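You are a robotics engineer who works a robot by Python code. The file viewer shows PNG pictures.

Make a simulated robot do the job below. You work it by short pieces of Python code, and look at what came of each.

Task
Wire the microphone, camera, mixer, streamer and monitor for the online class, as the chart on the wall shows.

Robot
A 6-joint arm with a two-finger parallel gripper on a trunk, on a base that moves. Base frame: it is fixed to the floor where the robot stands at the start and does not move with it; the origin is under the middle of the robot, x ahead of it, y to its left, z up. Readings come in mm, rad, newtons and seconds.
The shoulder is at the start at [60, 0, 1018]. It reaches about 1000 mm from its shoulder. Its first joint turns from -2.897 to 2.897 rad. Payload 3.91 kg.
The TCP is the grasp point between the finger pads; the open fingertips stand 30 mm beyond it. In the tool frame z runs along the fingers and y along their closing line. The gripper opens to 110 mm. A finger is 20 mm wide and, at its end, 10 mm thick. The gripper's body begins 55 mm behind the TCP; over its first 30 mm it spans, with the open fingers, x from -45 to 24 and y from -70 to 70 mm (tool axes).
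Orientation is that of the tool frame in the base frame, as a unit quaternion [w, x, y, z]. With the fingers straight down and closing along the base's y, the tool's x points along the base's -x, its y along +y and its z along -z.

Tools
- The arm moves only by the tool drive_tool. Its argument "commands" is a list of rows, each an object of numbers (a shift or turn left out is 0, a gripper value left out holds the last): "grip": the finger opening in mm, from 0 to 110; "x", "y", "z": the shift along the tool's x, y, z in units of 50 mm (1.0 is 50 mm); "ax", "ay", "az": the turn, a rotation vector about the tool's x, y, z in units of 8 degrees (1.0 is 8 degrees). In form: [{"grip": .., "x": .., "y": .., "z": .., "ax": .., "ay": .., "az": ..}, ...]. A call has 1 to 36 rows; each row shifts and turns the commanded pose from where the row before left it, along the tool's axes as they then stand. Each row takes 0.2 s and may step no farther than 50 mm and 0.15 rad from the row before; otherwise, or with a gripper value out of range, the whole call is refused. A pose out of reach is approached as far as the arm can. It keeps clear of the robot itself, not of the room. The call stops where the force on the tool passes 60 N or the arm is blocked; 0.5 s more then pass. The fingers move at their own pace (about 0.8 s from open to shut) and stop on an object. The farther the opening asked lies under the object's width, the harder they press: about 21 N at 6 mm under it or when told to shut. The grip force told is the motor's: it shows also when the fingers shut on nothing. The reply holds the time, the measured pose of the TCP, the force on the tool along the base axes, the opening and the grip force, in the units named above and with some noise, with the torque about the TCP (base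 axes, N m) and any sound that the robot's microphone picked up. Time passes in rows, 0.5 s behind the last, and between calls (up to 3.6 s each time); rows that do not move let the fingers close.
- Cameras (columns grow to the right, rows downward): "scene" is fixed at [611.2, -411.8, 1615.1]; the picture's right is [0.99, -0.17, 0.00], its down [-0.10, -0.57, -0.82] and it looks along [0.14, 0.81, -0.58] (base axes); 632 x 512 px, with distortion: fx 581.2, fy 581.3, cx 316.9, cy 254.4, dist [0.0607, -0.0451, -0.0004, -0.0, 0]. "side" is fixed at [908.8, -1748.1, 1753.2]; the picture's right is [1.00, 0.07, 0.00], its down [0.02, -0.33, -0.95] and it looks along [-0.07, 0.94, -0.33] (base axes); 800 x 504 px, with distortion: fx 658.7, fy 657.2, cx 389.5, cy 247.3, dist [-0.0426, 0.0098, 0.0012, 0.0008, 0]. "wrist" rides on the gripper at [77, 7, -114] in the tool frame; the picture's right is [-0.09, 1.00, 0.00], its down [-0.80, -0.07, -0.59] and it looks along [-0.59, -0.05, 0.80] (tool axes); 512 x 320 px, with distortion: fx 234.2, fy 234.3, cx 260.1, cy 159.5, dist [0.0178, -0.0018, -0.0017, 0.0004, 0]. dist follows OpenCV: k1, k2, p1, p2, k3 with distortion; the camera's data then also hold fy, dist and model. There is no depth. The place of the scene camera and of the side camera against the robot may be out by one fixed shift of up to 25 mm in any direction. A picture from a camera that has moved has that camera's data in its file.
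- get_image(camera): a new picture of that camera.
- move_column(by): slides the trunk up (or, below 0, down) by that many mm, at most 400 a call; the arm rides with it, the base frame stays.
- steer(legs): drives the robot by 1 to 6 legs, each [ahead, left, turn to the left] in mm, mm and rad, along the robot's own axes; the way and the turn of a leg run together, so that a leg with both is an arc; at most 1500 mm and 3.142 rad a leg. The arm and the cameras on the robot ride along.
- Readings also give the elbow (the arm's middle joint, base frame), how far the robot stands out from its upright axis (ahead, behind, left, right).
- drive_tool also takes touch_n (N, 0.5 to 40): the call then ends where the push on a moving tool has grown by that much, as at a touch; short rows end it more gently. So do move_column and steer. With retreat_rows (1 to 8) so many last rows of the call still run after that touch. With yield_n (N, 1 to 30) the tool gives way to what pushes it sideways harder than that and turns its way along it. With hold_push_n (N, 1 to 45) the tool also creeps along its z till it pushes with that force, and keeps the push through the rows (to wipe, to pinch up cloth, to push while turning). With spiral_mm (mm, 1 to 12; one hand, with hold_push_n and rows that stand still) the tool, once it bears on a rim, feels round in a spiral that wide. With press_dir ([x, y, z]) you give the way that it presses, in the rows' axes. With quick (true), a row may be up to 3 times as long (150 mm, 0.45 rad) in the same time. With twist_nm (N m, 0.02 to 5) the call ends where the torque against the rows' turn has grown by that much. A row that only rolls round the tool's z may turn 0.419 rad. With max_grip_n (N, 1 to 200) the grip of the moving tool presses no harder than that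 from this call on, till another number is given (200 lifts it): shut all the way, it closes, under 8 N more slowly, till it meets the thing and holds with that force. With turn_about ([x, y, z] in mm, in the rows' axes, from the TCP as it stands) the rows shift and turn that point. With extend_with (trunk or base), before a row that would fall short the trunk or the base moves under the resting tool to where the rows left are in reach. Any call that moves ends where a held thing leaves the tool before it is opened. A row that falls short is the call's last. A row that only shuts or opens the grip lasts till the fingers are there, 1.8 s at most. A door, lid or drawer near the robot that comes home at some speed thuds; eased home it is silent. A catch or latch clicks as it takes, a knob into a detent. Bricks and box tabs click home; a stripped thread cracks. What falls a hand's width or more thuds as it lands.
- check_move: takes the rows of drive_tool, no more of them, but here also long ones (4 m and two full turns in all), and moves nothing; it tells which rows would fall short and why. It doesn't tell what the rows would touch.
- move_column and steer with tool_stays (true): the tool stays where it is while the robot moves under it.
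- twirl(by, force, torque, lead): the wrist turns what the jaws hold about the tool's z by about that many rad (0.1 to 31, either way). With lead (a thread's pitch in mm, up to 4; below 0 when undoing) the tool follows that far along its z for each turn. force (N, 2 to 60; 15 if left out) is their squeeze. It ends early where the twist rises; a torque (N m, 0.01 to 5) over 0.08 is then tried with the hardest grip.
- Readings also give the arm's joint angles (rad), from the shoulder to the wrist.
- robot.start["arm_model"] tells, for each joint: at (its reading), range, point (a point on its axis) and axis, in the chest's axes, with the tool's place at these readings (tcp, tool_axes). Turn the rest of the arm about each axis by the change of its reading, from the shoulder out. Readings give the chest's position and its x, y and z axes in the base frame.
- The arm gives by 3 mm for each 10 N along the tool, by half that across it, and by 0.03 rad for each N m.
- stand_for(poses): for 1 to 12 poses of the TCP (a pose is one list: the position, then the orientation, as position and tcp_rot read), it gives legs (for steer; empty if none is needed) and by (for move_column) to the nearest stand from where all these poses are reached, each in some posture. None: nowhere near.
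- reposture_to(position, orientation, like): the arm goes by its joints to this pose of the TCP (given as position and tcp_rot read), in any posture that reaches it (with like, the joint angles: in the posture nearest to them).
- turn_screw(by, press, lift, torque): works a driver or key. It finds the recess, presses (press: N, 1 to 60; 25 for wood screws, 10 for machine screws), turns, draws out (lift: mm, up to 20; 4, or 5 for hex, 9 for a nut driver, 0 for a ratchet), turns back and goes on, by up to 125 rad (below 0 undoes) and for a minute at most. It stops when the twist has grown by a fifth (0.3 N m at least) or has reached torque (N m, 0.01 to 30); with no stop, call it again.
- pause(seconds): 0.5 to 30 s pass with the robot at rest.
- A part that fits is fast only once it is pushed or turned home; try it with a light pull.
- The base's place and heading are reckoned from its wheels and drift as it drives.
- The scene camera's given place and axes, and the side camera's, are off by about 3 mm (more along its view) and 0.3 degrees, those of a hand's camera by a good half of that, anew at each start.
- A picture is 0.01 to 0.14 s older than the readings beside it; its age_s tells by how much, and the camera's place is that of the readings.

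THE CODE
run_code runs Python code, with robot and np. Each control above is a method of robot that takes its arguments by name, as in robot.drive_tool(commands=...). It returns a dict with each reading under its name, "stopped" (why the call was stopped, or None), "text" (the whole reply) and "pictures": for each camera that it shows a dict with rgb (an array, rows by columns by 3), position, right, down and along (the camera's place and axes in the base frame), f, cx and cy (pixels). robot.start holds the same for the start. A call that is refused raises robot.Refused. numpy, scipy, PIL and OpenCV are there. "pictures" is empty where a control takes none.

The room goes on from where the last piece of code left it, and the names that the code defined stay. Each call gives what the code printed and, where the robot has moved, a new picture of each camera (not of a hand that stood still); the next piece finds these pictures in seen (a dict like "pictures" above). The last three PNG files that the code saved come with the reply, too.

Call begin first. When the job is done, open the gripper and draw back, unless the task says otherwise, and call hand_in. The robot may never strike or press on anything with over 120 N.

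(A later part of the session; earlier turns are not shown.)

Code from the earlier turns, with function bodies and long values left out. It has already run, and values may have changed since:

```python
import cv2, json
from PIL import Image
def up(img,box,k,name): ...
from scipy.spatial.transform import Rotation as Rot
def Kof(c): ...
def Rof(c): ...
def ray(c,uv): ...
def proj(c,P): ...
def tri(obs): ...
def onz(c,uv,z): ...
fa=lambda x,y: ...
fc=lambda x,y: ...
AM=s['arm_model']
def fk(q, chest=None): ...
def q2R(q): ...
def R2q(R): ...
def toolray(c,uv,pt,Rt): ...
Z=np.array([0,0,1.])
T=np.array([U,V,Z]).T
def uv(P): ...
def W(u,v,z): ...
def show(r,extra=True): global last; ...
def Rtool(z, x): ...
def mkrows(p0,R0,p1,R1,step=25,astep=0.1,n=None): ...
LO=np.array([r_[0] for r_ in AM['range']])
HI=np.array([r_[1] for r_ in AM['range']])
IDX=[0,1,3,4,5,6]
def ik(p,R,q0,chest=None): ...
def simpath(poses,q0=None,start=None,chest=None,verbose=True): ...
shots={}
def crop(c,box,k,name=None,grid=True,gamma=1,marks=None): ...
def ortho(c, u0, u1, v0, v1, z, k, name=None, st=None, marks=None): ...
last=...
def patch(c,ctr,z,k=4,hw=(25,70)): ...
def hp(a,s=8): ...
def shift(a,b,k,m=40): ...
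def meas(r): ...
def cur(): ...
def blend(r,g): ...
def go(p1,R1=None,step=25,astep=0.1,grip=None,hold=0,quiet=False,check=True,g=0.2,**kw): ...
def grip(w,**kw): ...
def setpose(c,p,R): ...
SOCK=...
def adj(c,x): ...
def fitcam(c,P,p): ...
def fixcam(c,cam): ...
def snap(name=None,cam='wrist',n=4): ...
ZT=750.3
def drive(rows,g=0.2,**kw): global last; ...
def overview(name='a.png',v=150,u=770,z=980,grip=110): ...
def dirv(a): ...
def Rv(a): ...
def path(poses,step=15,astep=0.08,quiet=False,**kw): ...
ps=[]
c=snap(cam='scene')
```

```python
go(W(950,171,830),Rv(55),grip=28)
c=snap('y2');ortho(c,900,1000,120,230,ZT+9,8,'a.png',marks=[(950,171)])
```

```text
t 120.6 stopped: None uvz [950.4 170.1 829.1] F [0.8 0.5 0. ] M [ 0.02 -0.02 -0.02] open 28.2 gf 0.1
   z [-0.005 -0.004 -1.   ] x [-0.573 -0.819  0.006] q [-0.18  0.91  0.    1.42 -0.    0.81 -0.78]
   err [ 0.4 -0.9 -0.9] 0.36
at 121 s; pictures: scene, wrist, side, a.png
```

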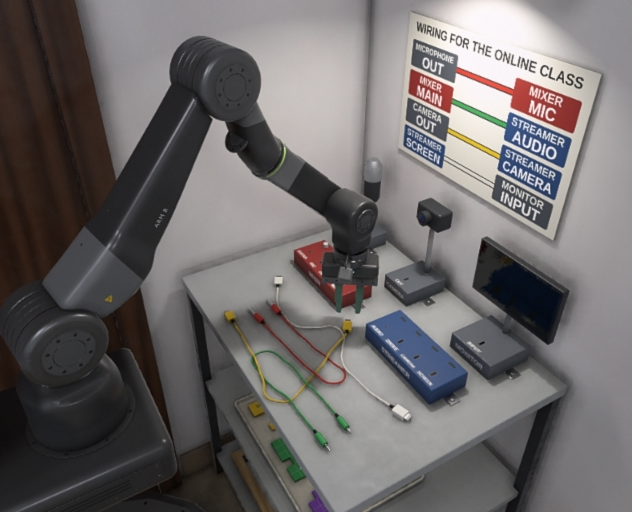

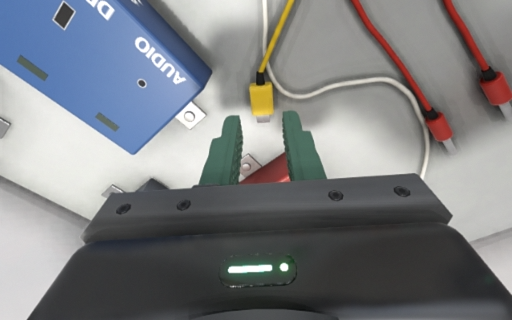

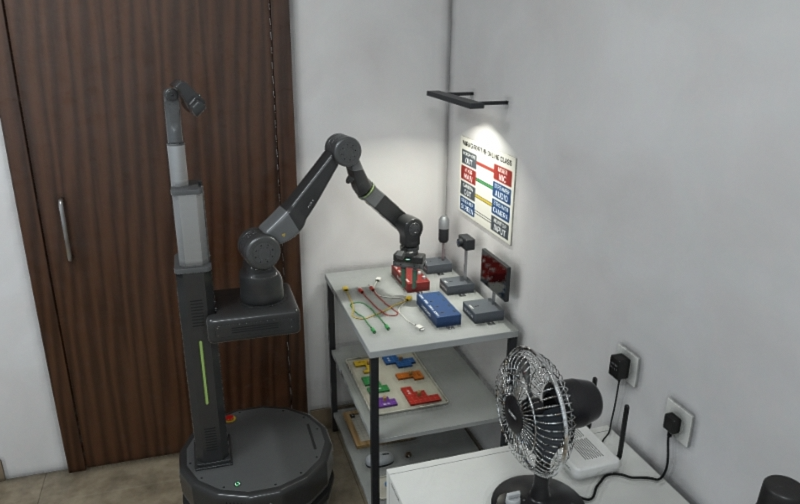

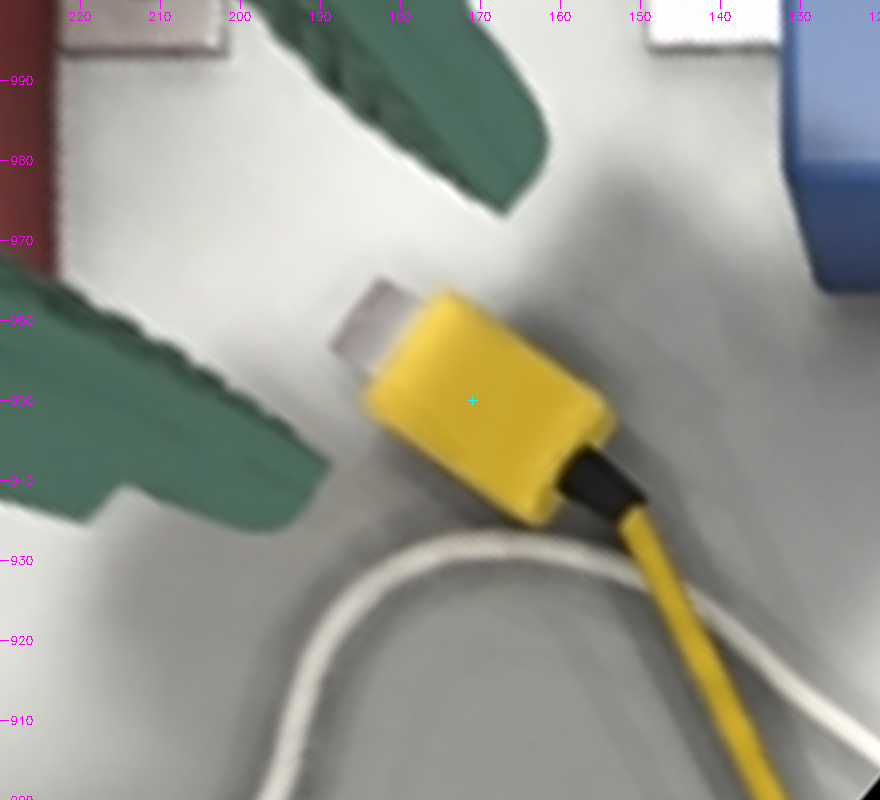

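```python
go(W(954.9,175.8,800),Rv(55),quiet=True)
go(W(954.9,175.8,ZT+32),step=4,touch_n=4)
grip(0)
go(W(945,175,ZT+32+45),step=10)
ps=[(W(915,200,ZT+32+55),Rv(62)),(W(870,230,ZT+32+55),Rv(75)),(W(824,243,ZT+32+40),Rv(90))]
path(ps)
c=snap(cam='scene');crop(c,(200,250,440,470),4,'b.png')
c=snap();ortho(c,740,920,120,340,ZT+3,5,'a.png')
```

```text
t 123.6 stopped: None uvz [954.4 177.9 782.3] F [ 0.6 -0.8  0.3] M [-0.02 -0.   -0.03] open 28.2 gf 0.1
   z [-0.007 -0.004 -1.   ] x [-0.574 -0.819  0.008] q [-0.2   1.01  0.    1.4  -0.    0.74 -0.76]
   err [-0.5  2.1  0. ] 0.4
t 124.3 stopped: None uvz [953.8 175.  782.4] F [-0.5 -0.2 -0.2] M [ 0.01 -0.03  0.02] open 18.0 gf 21.0
t 125.8 stopped: None uvz [944.  176.6 827.5] F [ 0.1  0.7 -0.6] M [ 0.   -0.02 -0.04] open 18.0 gf 20.8
   z [ 0.001  0.004 -1.   ] x [-0.575 -0.818 -0.004] q [-0.19  0.91  0.    1.44  0.01  0.79 -0.77]
   err [-1.   1.6  0.2] 0.39
t 128.4 stopped: None uvz [824.  241.2 822.3] F [-0.2 -0.7 -0.5] M [ 0.02 -0.02 -0.01] open 18.0 gf 20.8
   z [ 0.003 -0.001 -1.   ] x [-0.001 -1.     0.001] q [-0.4   0.78  0.    1.79 -0.    0.57 -1.16]
at 128 s; pictures: scene, wrist, side, b.png, a.png
```

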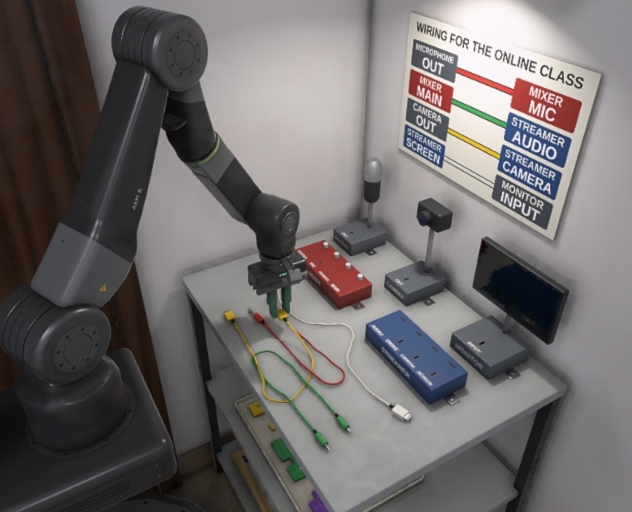

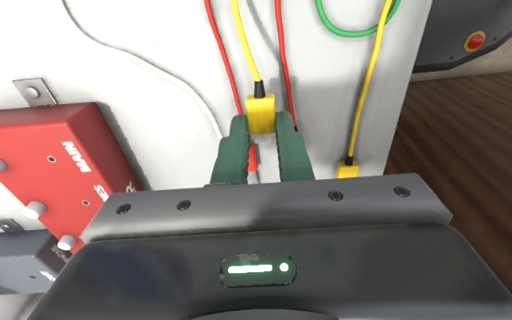

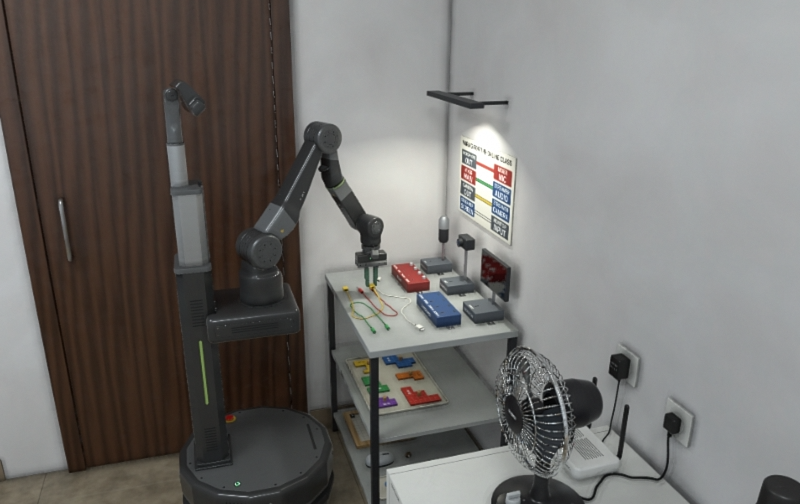

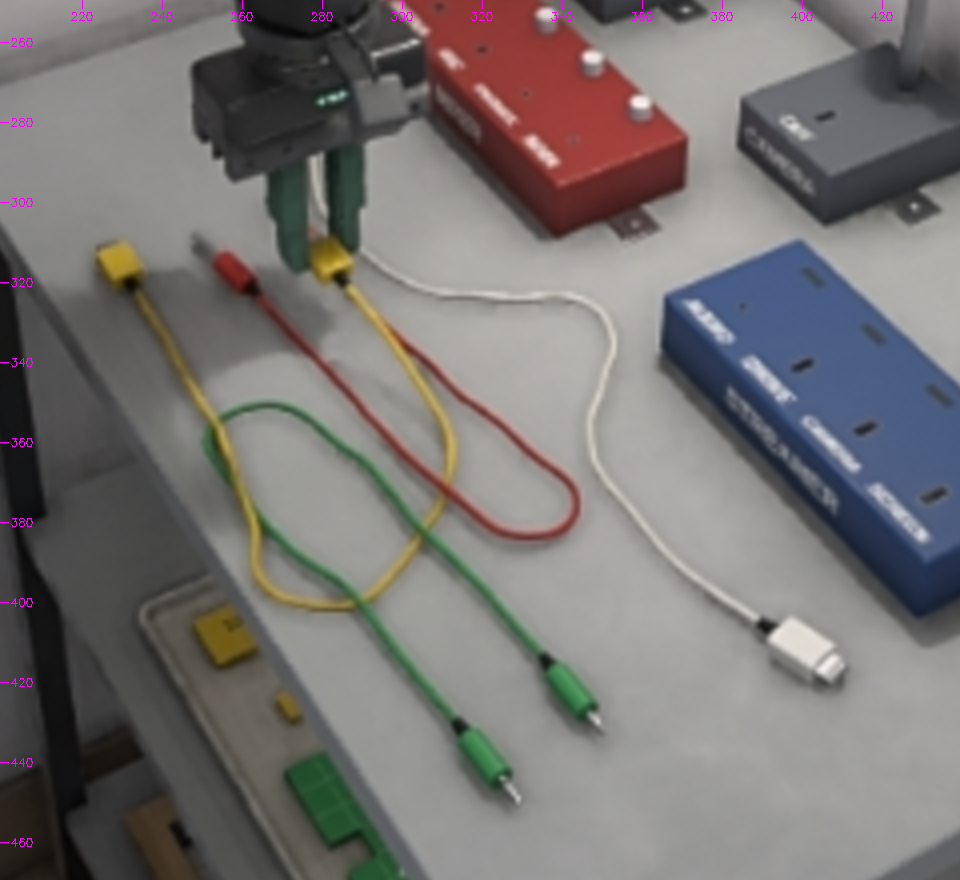

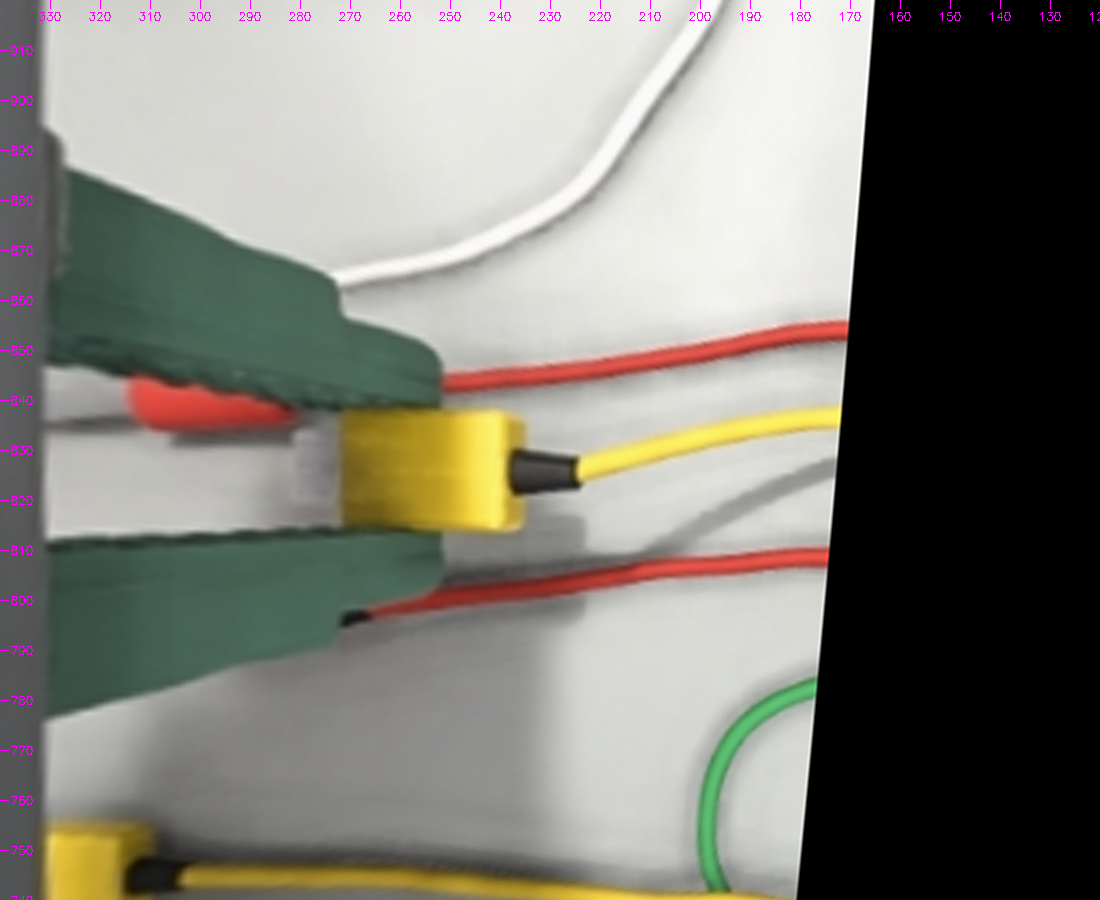

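```python
go(W(822,242,ZT+42),Rv(95),step=8,quiet=True)
go(W(822,242,ZT+33),step=3,touch_n=3)
grip(25)
go(cur()[0]+[0,0,90],quiet=True)
c=overview(u=790,v=150,z=960)
ortho(c,700,1000,-130,430,ZT+3,2.5,'a.png',st=20)
def Rpick(a,e):   # plug heading a, tool e degrees below level, camera on top
    p=dirv(a);e=np.radians(e);return Rtool(np.cos(e)*p-np.sin(e)*Z,np.sin(e)*p+np.cos(e)*Z)
def Rins(l,e):    # plug down, hand leaning toward heading l
    p=dirv(l);e=np.radians(e);return Rtool(-np.sin(e)*p-np.cos(e)*Z,np.cos(e)*p-np.sin(e)*Z)
def allik(p,R):
    out=[]
    a=np.arctan2(*(uv(p)-uv(last['chest position']))[[1,0]])
    for q5 in (-2.5,-1.5,-.5,.5,1.5,2.5):
      for q6 in (-1,1):
        for q7 in (-2,0,2):
            q,e=ik(p,R,[-a,.9,0,1.4,q5,q6,q7]);q=(q+np.pi)%(2*np.pi)-np.pi
            if e<.5 and q[3]>0 and abs(q[0])<1.5 and not any(abs(q-o).max()<.05 for o in out): out.append(q)
    return out
for nm,p,R in [('pick w2',W(905,-45,775),Rpick(-70,30)),('pick w1',W(880,355,775),Rpick(60,30)),('SCREEN -v',W(996,-67,840),Rins(-90,30)),('SCREEN +v',W(996,-37,840),Rins(90,30)),('INPUT -v',W(1131,-51,840),Rins(-90,30)),('INPUT +v',W(1131,-21,840),Rins(90,30)),
  ('CAMERA +v',W(996,13,840),Rins(90,30)),('COUT +v',W(1131,219,840),Rins(90,35)),('COUT -v',W(1131,189,840),Rins(-90,35)),('pick r',W(840,265,775),Rpick(92,30)),('MOUT -u',W(1115,427,850),Rins(180,30)),('MIC -u',W(980,357,850),Rins(180,30)),('pick g',W(800,-10,775),Rpick(-88,30))]:
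    print(nm,[q.round(2).tolist() for q in allik(p,R)])
```

```text
t 130.5 stopped: None uvz [821.6 243.9 783.8] F [-0.8 -0.8  0.5] M [ 0.01  0.01 -0.01] open 18.0 gf 21.0
   z [ 0.  0. -1.] x [ 0.085 -0.996  0.   ] q [-0.4   0.87  0.    1.79  0.    0.47 -1.26]
   err [-0.4  1.9  0.5] 0.11
t 131.1 stopped: None uvz [822.  243.5 784. ] F [0.5 0.5 0.6] M [-0.02 -0.   -0.04] open 25.0 gf 0.0
pick w2 [[0.09, 1.17, 0.0, 1.84, -1.93, 0.99, -0.14], [0.02, 1.12, 0.0, 1.52, 1.52, -0.94, 2.56]]
pick w1 [[-0.29, 1.16, 0.0, 1.94, -0.78, -1.02, -3.11], [-0.1, 1.11, 0.0, 1.67, 1.97, 0.87, 0.38]]
SCREEN -v [[0.57, 1.16, 0.0, 1.01, -2.69, -1.31, 0.81], [0.39, 1.14, 0.0, 0.88, 0.49, 1.37, -2.12]]
SCREEN +v [[0.21, 1.01, 0.0, 1.15, 2.51, -0.97, -1.42], [0.03, 1.03, 0.0, 1.34, -0.7, 0.88, 2.02]]
INPUT -v [[0.46, 1.49, 0.0, 0.25, -2.68, -1.64, 1.09], [0.31, 1.45, 0.0, 0.18, 0.5, 1.67, -1.87]]
INPUT +v [[0.15, 1.27, 0.0, 0.56, 2.6, -1.27, -1.57], [-0.0, 1.3, 0.0, 0.7, -0.57, 1.2, 1.8]]
CAMERA +v [[0.12, 1.0, 0.0, 1.16, 2.51, -1.01, -1.35], [-0.05, 1.03, 0.0, 1.35, -0.68, 0.92, 2.08]]
COUT +v [[-0.2, 1.35, 0.0, 0.4, 2.54, -1.53, -1.3], [-0.35, 1.39, 0.0, 0.53, -0.57, 1.47, 2.05]]
COUT -v [[0.16, 1.32, 0.0, 0.7, -2.51, -1.3, 1.18], [0.02, 1.29, 0.0, 0.55, 0.63, 1.36, -1.74]]
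pick r [[0.15, 1.17, 0.0, 1.83, -1.83, -1.08, -2.99], [0.06, 1.13, 0.0, 1.52, 1.23, 1.16, 0.54]]
MOUT -u [[-0.36, 1.14, 0.0, 0.87, 2.85, -0.65, -2.6], [-0.54, 1.16, 0.0, 0.98, -0.47, 0.6, 0.87]]
MIC -u [[-0.33, 0.89, 0.0, 1.42, 2.68, -0.37, -2.42], [-0.5, 0.91, 0.0, 1.64, -1.11, 0.27, 1.53]]
pick g [[-0.09, 1.16, 0.0, 1.99, -1.52, 1.05, 0.01], [-0.05, 1.11, 0.0, 1.67, 1.78, -1.09, 2.73]]
at 137 s; pictures: scene, wrist, side, a.png
```

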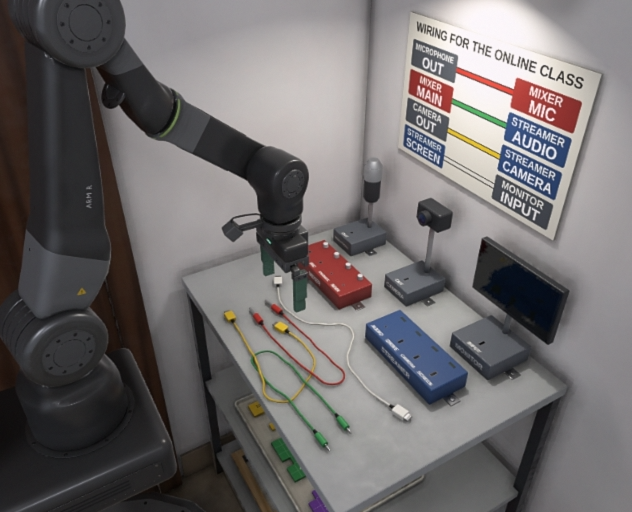

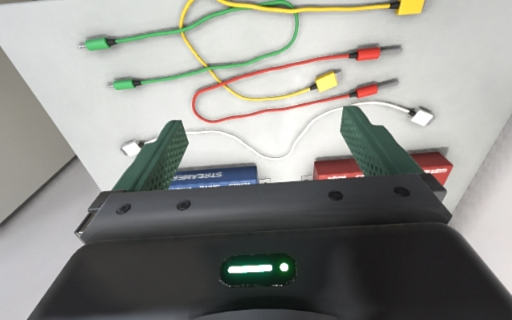

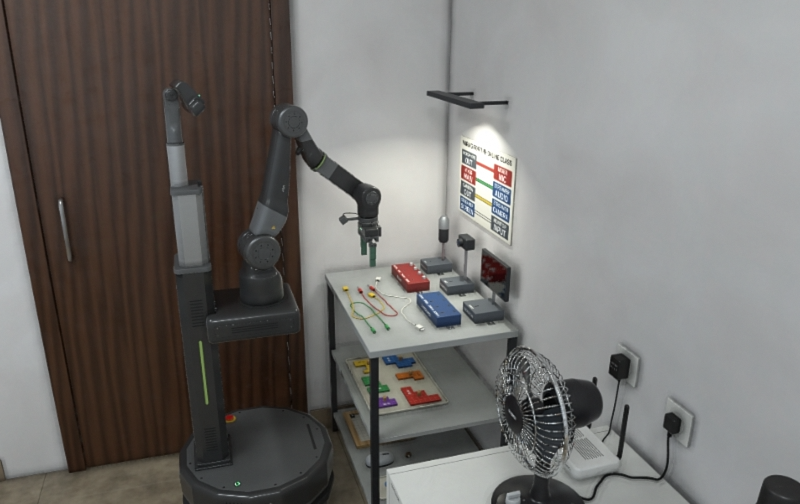

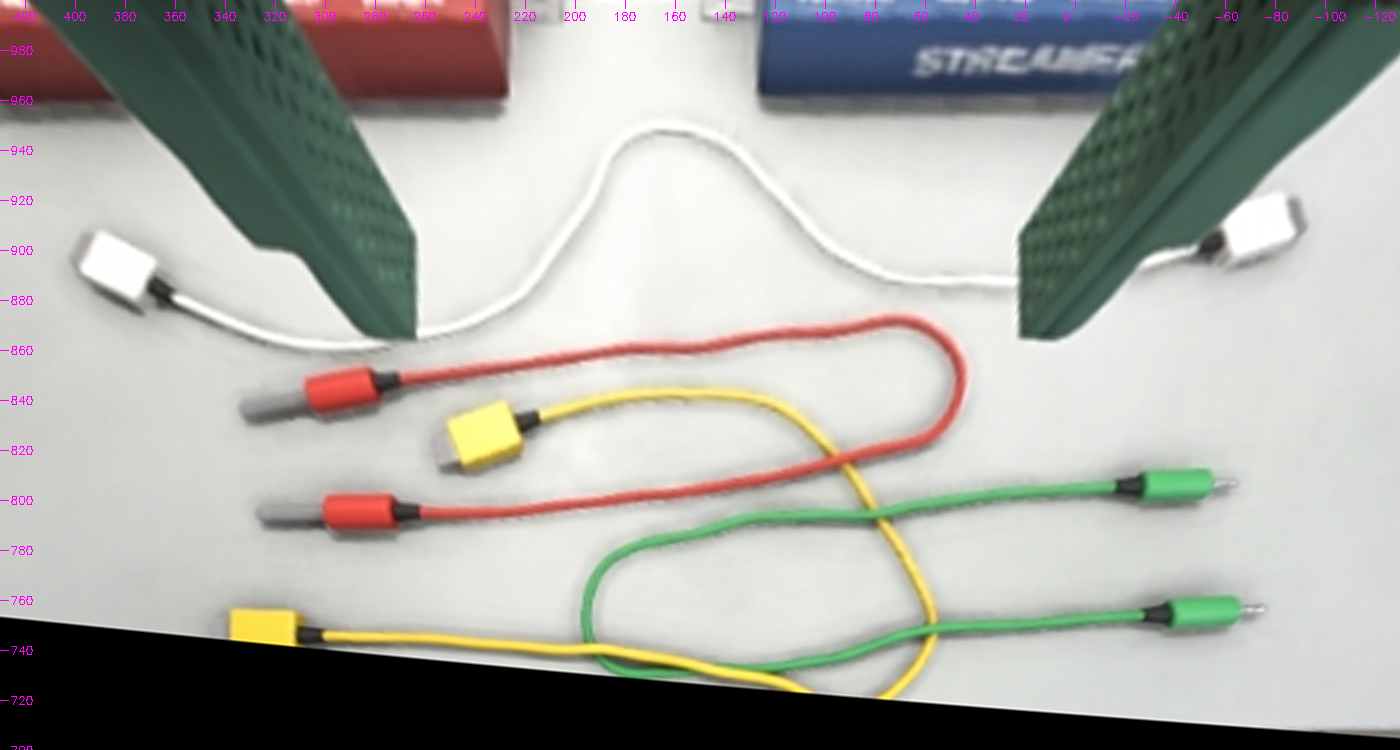

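```python
BOX={'table':(704,1220,-172,512,700,ZT),'streamer':(960,1053,-80,128,ZT,787),'mixer':(959,1052,226,438,ZT,787),'knobs':(1030,1046,250,415,786,797),
'monbase':(1100,1210,-90,18,ZT,787),'screen':(1189,1206,-136,64,830,960),'cambase':(1100,1210,162,246,ZT,787),'camhead':(1166,1208,170,240,912,964),'camlens':(1153,1170,190,220,923,953),'campole':(1178,1194,196,212,786,915),
'micbase':(1099,1210,384,470,ZT,787),'mic':(1163,1205,405,448,865,985),'micpole':(1176,1192,419,435,786,870),'wallback':(1222,1400,-600,600,0,2000),'wallleft':(0,1400,520,700,0,2000)}
def boxpts(x0,x1,y0,y1,z0,z1,s=10):
    g=[np.linspace(a,b,max(2,int((b-a)/s)+1)) for a,b in ((x0,x1),(y0,y1),(z0,z1))]
    P=np.stack(np.meshgrid(*g),-1).reshape(-1,3)
    return P[(P[:,0]==x0)|(P[:,0]==x1)|(P[:,1]==y0)|(P[:,1]==y1)|(P[:,2]==z0)|(P[:,2]==z1)]
HB=np.vstack([boxpts(-24,24,-51,51,-112,-55),boxpts(-45,-24,-40,40,-112,-72)]);HC=boxpts(72,103,-14,26,-138,-100)
def armparts(q,op=30,chest=None):
    p,R,J=fk(q,chest)
    a5=J[5]-J[4];
    # J6 axis and the point where the forearm axis meets it
    c,C=(np.array(last['chest position']),np.array(last['chest axes']).T) if chest is None else chest
    Rr=np.eye(3)
    for i in range(5):
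        a=np.array(AM['axis'][i])
        if np.linalg.norm(a)>.5: Rr=Rr@Rot.from_rotvec(a/np.linalg.norm(a)*(q[i]-AM['at'][i])).as_matrix()
    a6=C@Rr@np.array(AM['axis'][5]);o=J[5]+65*a6
    L=lambda a,b,n:np.linspace(a,b,n)
    return {'hand':(p+HB@R.T,0),'camera':(p+HC@R.T,0),'fingers':(p+boxpts(-11,11,-op/2-16,op/2+16,-55,0)@R.T,0),
     'flange':(L(p-R[:,2]*135,J[5],5),41),'wrist':(L(J[5]-15*a6,o+10*a6,6),46),'forearm':(L(J[4],o,10),42),'elbow':(L(J[3],J[4],4),55)}
def clear(q,op=30,chest=None,n=3):
    out=[]
    for k,(P,r) in armparts(q,op,chest).items():
        Q=P@T
        for b,B in BOX.items():
            lo=np.array(B[0::2]);hi=np.array(B[1::2])
            d=np.linalg.norm(np.maximum(np.maximum(lo-Q,Q-hi),0),axis=1).min()-r
            out.append((round(float(d)),k,b))
    return sorted(out)[:n]
def plan(poses,q0=None,start=None,op=30,chest=None,verbose=True):
    q=np.array(last['joint angles'] if q0 is None else q0);p0,R0=cur() if start is None else start
    ok=True;worst=999
    for p1,R1 in poses:
        rv=Rot.from_matrix(R0.T@R1).as_rotvec();n=max(2,int(max(np.linalg.norm(p1-p0)/25,np.linalg.norm(rv)/.1))+1)
        mj=0;mm=9;me=0;cl=(999,)
        for i in range(1,n+1):
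            qn,e=ik(p0+(p1-p0)*i/n,R0@Rot.from_rotvec(rv*i/n).as_matrix(),q,chest)
            mj=max(mj,abs(qn-q).max());q=qn;me=max(me,e);mm=min(mm,np.minimum(q-LO,HI-q)[IDX].min());cl=min(cl,clear(q,op,chest,1)[0])
        if verbose: print('  q',q[IDX].round(2),'jump %.2f marg %.2f err %.1f'%(mj,mm,me),'min',cl,'end',clear(q,op,chest,2))
        ok&=(mm>0.03 and me<1 and mj<0.45);worst=min(worst,cl[0]);p0,R0=p1,R1
    return ok,q,worst
def pickpose(u,v,a,e,along=-0.5,h=0.8):
    R=Rpick(a,e);corner=W(u,v,ZT+h)+T@dirv(a)*along
    return corner-R@np.array([-10,0,30.]),R
pp,Rp=pickpose(908,-73,-70,30)
plan([(W(880,-40,900),Rv(110)),(pp+[0,0,70],Rp),(pp,Rp),(pp+[0,0,90],Rp),(W(950,-60,890),Rv(90)),(W(996,-67,870),Rins(-90,30)),(W(996,-67,835),Rins(-90,30))])
```

```text
q [ 0.23  0.73  1.52  0.    0.89 -2.15] jump 0.12 marg 0.82 err 0.0 min (122, 'fingers', 'streamer') end [(122, 'fingers', 'streamer'), (150, 'fingers', 'table')]
  q [ 0.1   1.    1.91 -1.88  0.96 -0.26] jump 0.27 marg 0.74 err 0.0 min (58, 'fingers', 'streamer') end [(58, 'fingers', 'streamer'), (72, 'hand', 'streamer')]
  q [ 0.11  1.17  1.85 -1.96  1.   -0.13] jump 0.06 marg 0.76 err 0.0 min (15, 'fingers', 'table') end [(15, 'fingers', 'table'), (21, 'hand', 'table')]
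  q [ 0.09  0.95  1.92 -1.84  0.95 -0.31] jump 0.06 marg 0.74 err 0.0 min (32, 'fingers', 'streamer') end [(75, 'fingers', 'streamer'), (90, 'hand', 'streamer')]
  q [ 0.23  0.87  1.28  0.    0.99 -1.81] jump 0.23 marg 0.76 err 0.0 min (77, 'fingers', 'streamer') end [(103, 'fingers', 'streamer'), (140, 'fingers', 'table')]
  q [ 0.39  1.09  0.88  0.49  1.41 -2.1 ] jump 0.10 marg 0.59 err 0.0 min (77, 'fingers', 'streamer') end [(77, 'fingers', 'streamer'), (106, 'fingers', 'monbase')]
  q [ 0.39  1.14  0.88  0.49  1.36 -2.13] jump 0.03 marg 0.62 err 0.0 min (42, 'fingers', 'streamer') end [(42, 'fingers', 'streamer'), (79, 'fingers', 'table')]
at 137 s; pictures: none, as the robot has not moved
```

```python
path([(W(890,-40,900),Rv(110)),(W(900,-55,835),Rv(110))],step=30,astep=.13)
c=snap('w2a');ortho(c,875,940,-110,-35,ZT+9,11,'a.png')
go(pp+[0,0,45],Rp,grip=34)
c=snap('w2b');ortho(c,875,940,-110,-35,ZT+9,11,'b.png')
```

```text
t 141.1 stopped: None uvz [899.2 -54.9 835. ] F [0.3 0.5 0. ] M [-0.01 -0.02 -0.03] open 109.6 gf 0.1
   z [ 0.     0.003 -1.   ] x [ 0.342 -0.94  -0.003] q [ 0.25  0.88  0.    1.47  0.    0.79 -2.18]
t 144.3 stopped: None uvz [898.8 -51.5 818.3] F [-0.4  0.6  0. ] M [ 0.02  0.02 -0.02] open 33.6 gf 0.0
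   z [ 0.299 -0.813 -0.499] x [ 0.169 -0.47   0.866] q [ 0.11  1.05  0.    1.91 -1.93  0.98 -0.19]
   err [-1.8  1.3 -1.5] 0.19
at 144 s; pictures: scene, wrist, side, a.png, b.png
```

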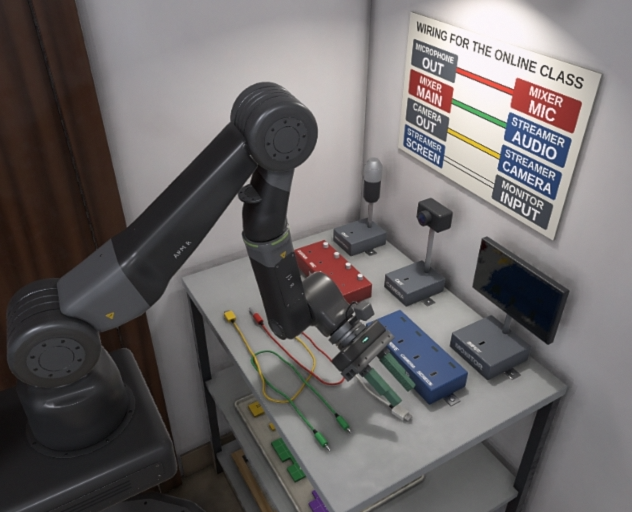

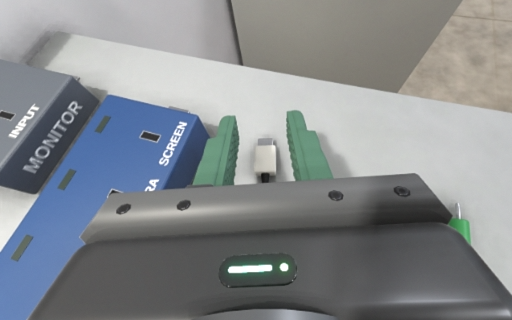

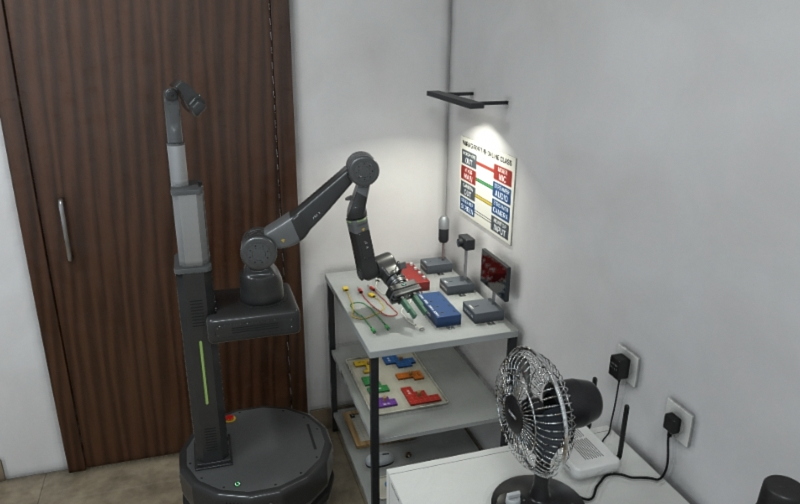

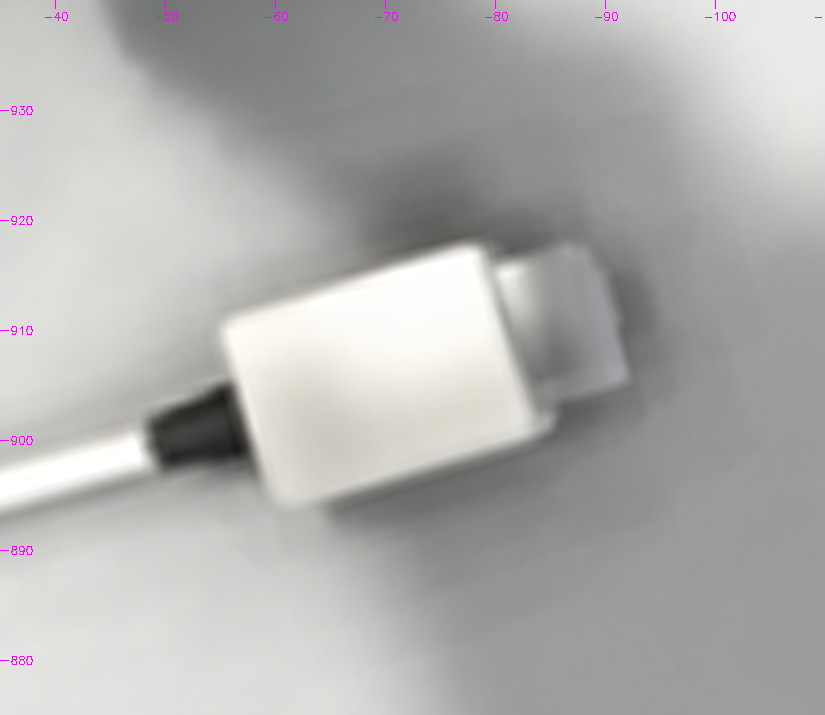

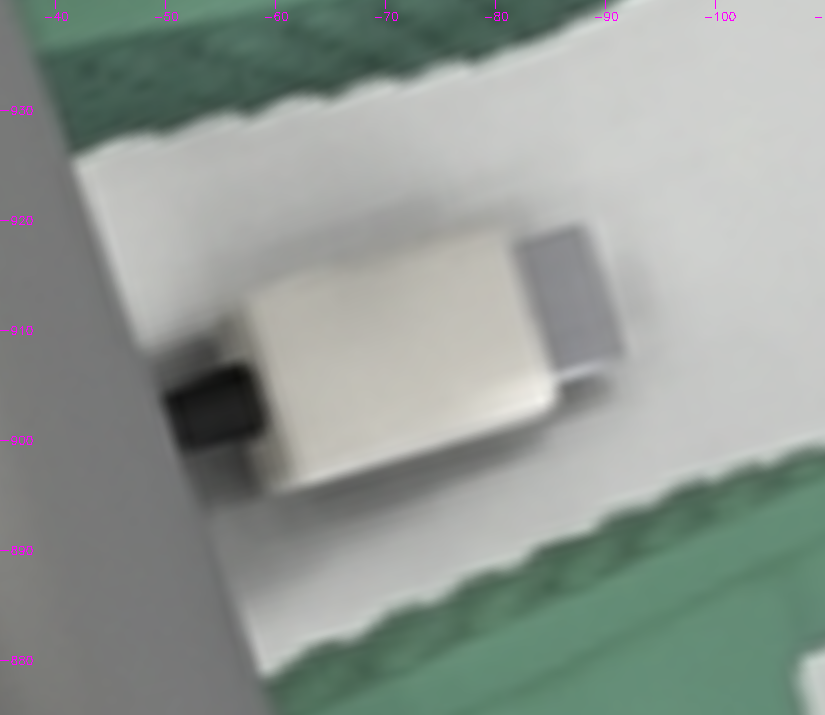

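```python
pp,Rp=pickpose(907.3,-70.6,-73,30)
go(pp+[0,0,12],Rp,step=10)
c=snap('w2c');a=ortho(c,875,940,-110,-35,ZT+10,9)
r=go(pp-[0,0,3],Rp,step=1.5,touch_n=2.5)
print('corner z',(cur()[0]+cur()[1]@[-10,0,30])[2])
go(cur()[0]+[0,0,0.8],g=0)
c=snap('w2d');b=ortho(c,875,940,-110,-35,ZT+10,9)
Image.fromarray(np.hstack([a,b])).save('a.png')
```

```text
t 145.5 stopped: None uvz [900.6 -49.8 786.9] F [-0.5  0.9 -0.1] M [0. 0. 0.] open 33.6 gf 0.1
   z [ 0.251 -0.829 -0.5  ] x [ 0.146 -0.478  0.866] q [ 0.08  1.14  0.    1.85 -1.86  1.   -0.17]
   err [-0.5  0.2  0.1] 0.12
t 148.4 stopped: stopped in row 11: the force on the tool changed by as much as was asked; the commanded pose now lies on the row's line, as far along as the tool got uvz [900.6 -50.5 774.6] F [ 0.1  0.2 -0.2] M [0. 0. 0.] open 33.6 gf 0.1
   z [ 0.251 -0.829 -0.5  ] x [ 0.146 -0.478  0.866] q [ 0.08  1.17  0.    1.84 -1.87  1.   -0.15]
   err [-0.4 -0.4  2.8] 0.12
corner z 750.9414121888847
t 148.8 stopped: None uvz [900.  -50.5 773.2] F [-0.3 -0.2 -0.5] M [ 0.06 -0.   -0.01] open 33.6 gf 0.0
   z [ 0.249 -0.828 -0.502] x [ 0.146 -0.48   0.865] q [ 0.09  1.17  0.    1.84 -1.88  1.   -0.15]
   err [-0.9 -0.3 -2.2] 0.22
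at 149 s; pictures: scene, wrist, side, a.png
```

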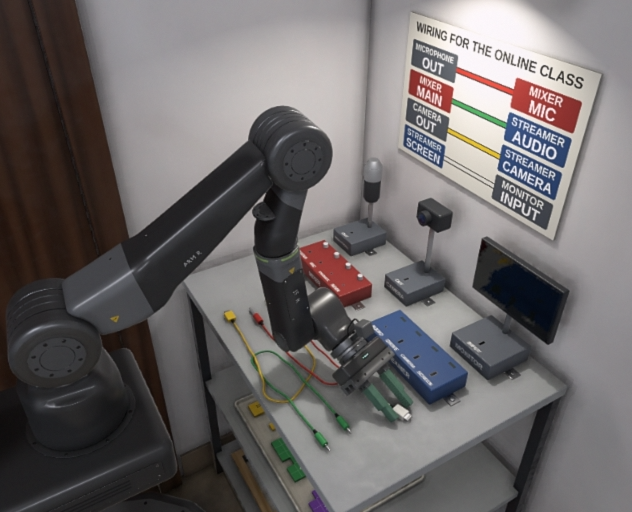

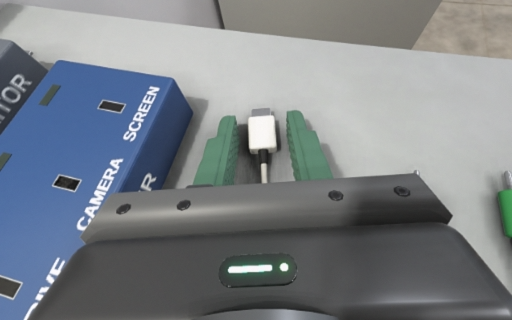

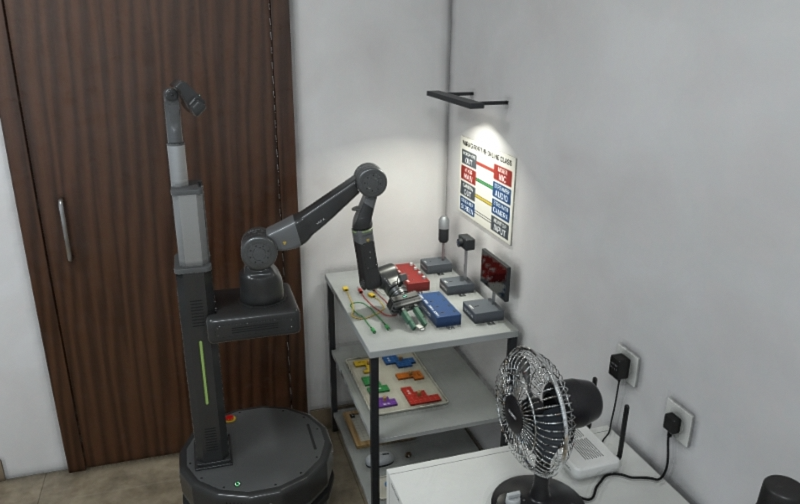

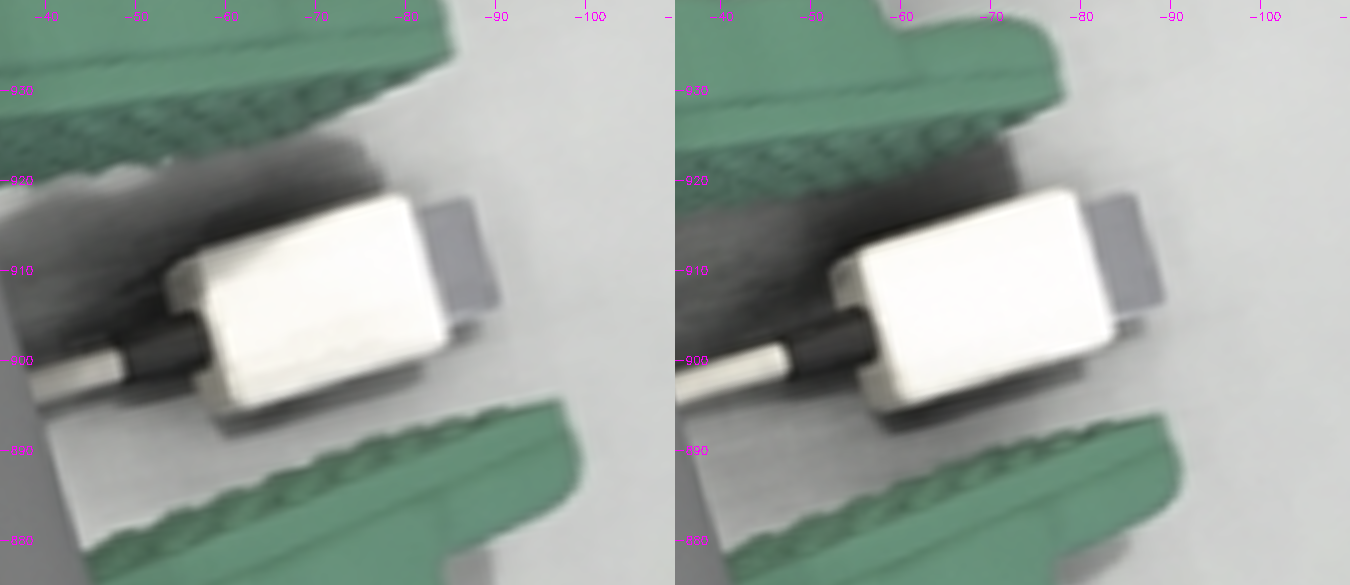

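```python
grip(0)
c1=snap('h1',n=6)
go(cur()[0]+[0,0,35],step=8)
c2=snap('h2',n=6)
def boxedges(x0,x1,y,z):
    P=np.array([[a,b,c] for a in (x0,x1) for b in (-y,y) for c in (-z,z)],float)
    E=[(i,j) for i in range(8) for j in range(i) if bin(i^j).count('1')==1];return P,E
def camtool(c):
    d=dict(c);setpose(d,np.zeros(3),np.eye(3));return d
def drawplug(im,c,box,k,ctr,e,dims,col=(255,0,0)):
    # plug frame in tool: axis a, width along y, thin along n
    e=np.radians(e);a=np.array([np.sin(e),0,np.cos(e)]);n=np.array([np.cos(e),0,-np.sin(e)]);M=np.array([a,[0,1,0],n])
    ct=camtool(c)
    for d in dims:
        P,E=boxedges(*d);q=(proj(ct,ctr+P@M)-np.array(box[:2])+.5)*k-.5
        for i,j in E: cv2.line(im,tuple((q[i]*16).astype(int)),tuple((q[j]*16).astype(int)),col,1,cv2.LINE_AA,4)
    return im
WD=[(-12.5,12.5,9,5),(12.5,20.5,7,2.2)]
p,R=c1['tcp'];ctr=R.T@(W(907,-69.6,ZT+5)-p);print(ctr);ctr[1]=0
bx=(230,95,295,175)
Image.fromarray(np.hstack([crop(c1,bx,9),drawplug(crop(c1,bx,9),c1,bx,9,ctr,30,WD),crop(c2,bx,9)])).save('a.png')
```

```text
t 149.6 stopped: None uvz [900.4 -51.2 774.4] F [-0.7 -0.1  0.7] M [ 0.04 -0.04  0.01] open 18.1 gf 20.6
t 150.9 stopped: None uvz [901.1 -50.7 810.1] F [-0.2 -0.   0.3] M [ 0.01 -0.03 -0.03] open 18.1 gf 21.3
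   z [ 0.249 -0.828 -0.502] x [ 0.146 -0.48   0.865] q [ 0.08  1.08  0.    1.87 -1.84  0.99 -0.21]
   err [ 0.2 -0.5 -0.3] 0.22
[-7.053 -0.406 27.349]
at 151 s; pictures: scene, wrist, side, a.png
```

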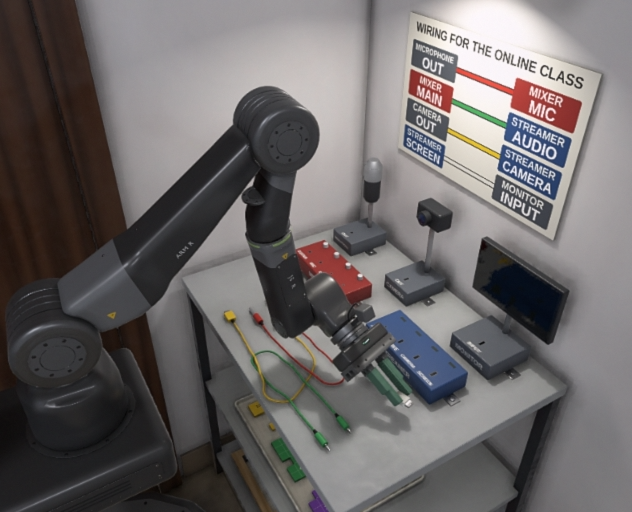

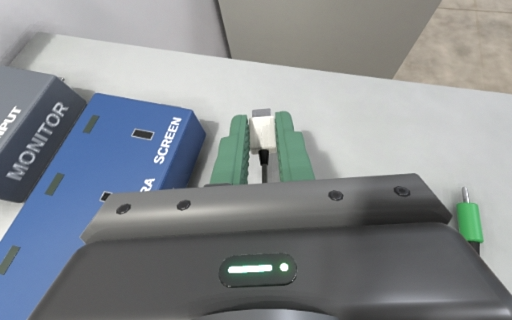

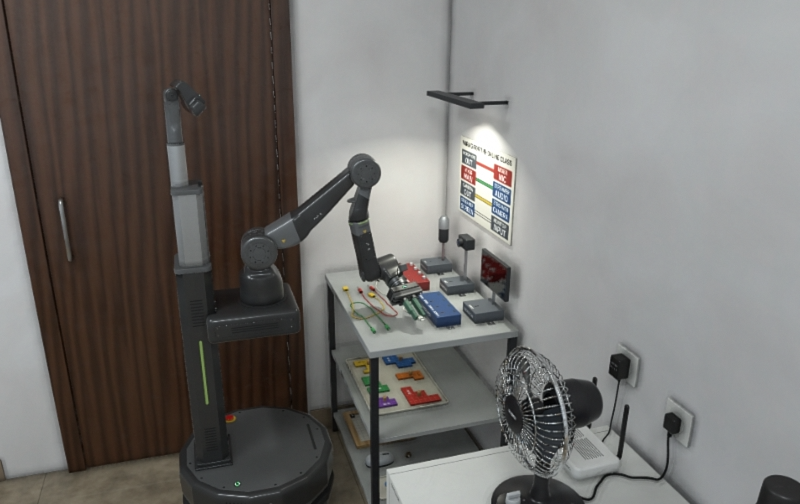

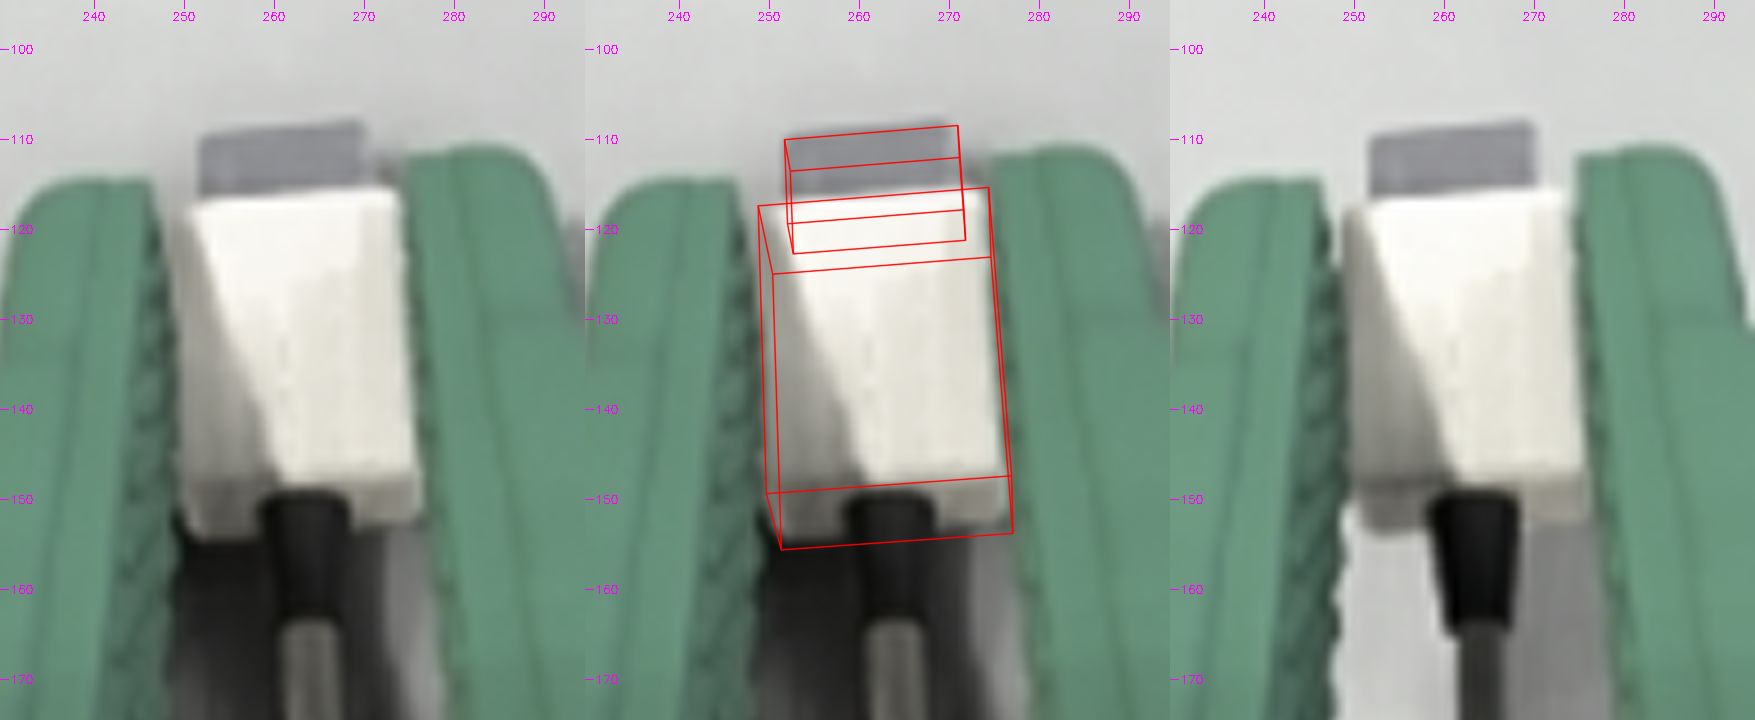

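```python
EE=30.1;CTR=ctr+np.array([.2,-.3,.35]);
def axis_t(e=None):
    e=np.radians(EE if e is None else e);return np.array([np.sin(e),0,np.cos(e)])
TIP=CTR+20.5*axis_t();print(TIP)
def inspose(sock,l,h,du=0,dv=0):
    R=Rins(l,EE);return W(sock[0]+du,sock[1]+dv,sock[2]+h)-R@TIP,R
ps=[(cur()[0]+W(0,10,50),cur()[1]),(W(950,-45,880),Rv(90)),inspose(SOCK['SCREEN'],-90,45),inspose(SOCK['SCREEN'],-90,20)]
print(plan(ps)[::2])
path(ps,step=15,astep=.1)
def look(sock=None,name='a.png',bx=(215,45,305,175),k=6,dims=None):
    c=snap('look',n=6);im=crop(c,bx,k)
    im2=crop(c,bx,k,marks=None if sock is None else proj(c,[W(*sock)]))
    if dims: drawplug(im2,c,bx,k,CTR,EE,dims)
    if name: Image.fromarray(np.hstack([im,im2])).save(name)
    return c
c=look(SOCK['SCREEN'],dims=WD)
```

```text
[ 3.428 -0.3   45.434]
  q [ 0.04  0.96  1.9  -1.74  0.98 -0.32] jump 0.04 marg 0.75 err 0.0 min (43, 'fingers', 'streamer') end [(71, 'fingers', 'streamer'), (84, 'hand', 'streamer')]
  q [ 0.21  0.87  1.3   0.    0.96 -1.78] jump 0.21 marg 0.78 err 0.0 min (72, 'fingers', 'streamer') end [(93, 'fingers', 'streamer'), (130, 'fingers', 'table')]
  q [ 0.4   1.09  0.87  0.49  1.42 -2.11] jump 0.10 marg 0.58 err 0.0 min (80, 'fingers', 'streamer') end [(80, 'fingers', 'streamer'), (108, 'fingers', 'monbase')]
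  q [ 0.4   1.13  0.88  0.49  1.39 -2.13] jump 0.02 marg 0.60 err 0.0 min (55, 'fingers', 'streamer') end [(55, 'fingers', 'streamer'), (91, 'fingers', 'monbase')]
(np.True_, 43)
t 156.4 stopped: None uvz [995.8 -74.  845.1] F [-0.4  0.6 -0.8] M [-0.01  0.03  0.  ] open 18.1 gf 21.7
   z [ 0.006  0.499 -0.867] x [ 0.005 -0.867 -0.499] q [ 0.4   1.12  0.    0.88  0.49  1.38 -2.14]
at 156 s; pictures: scene, wrist, side, a.png
```

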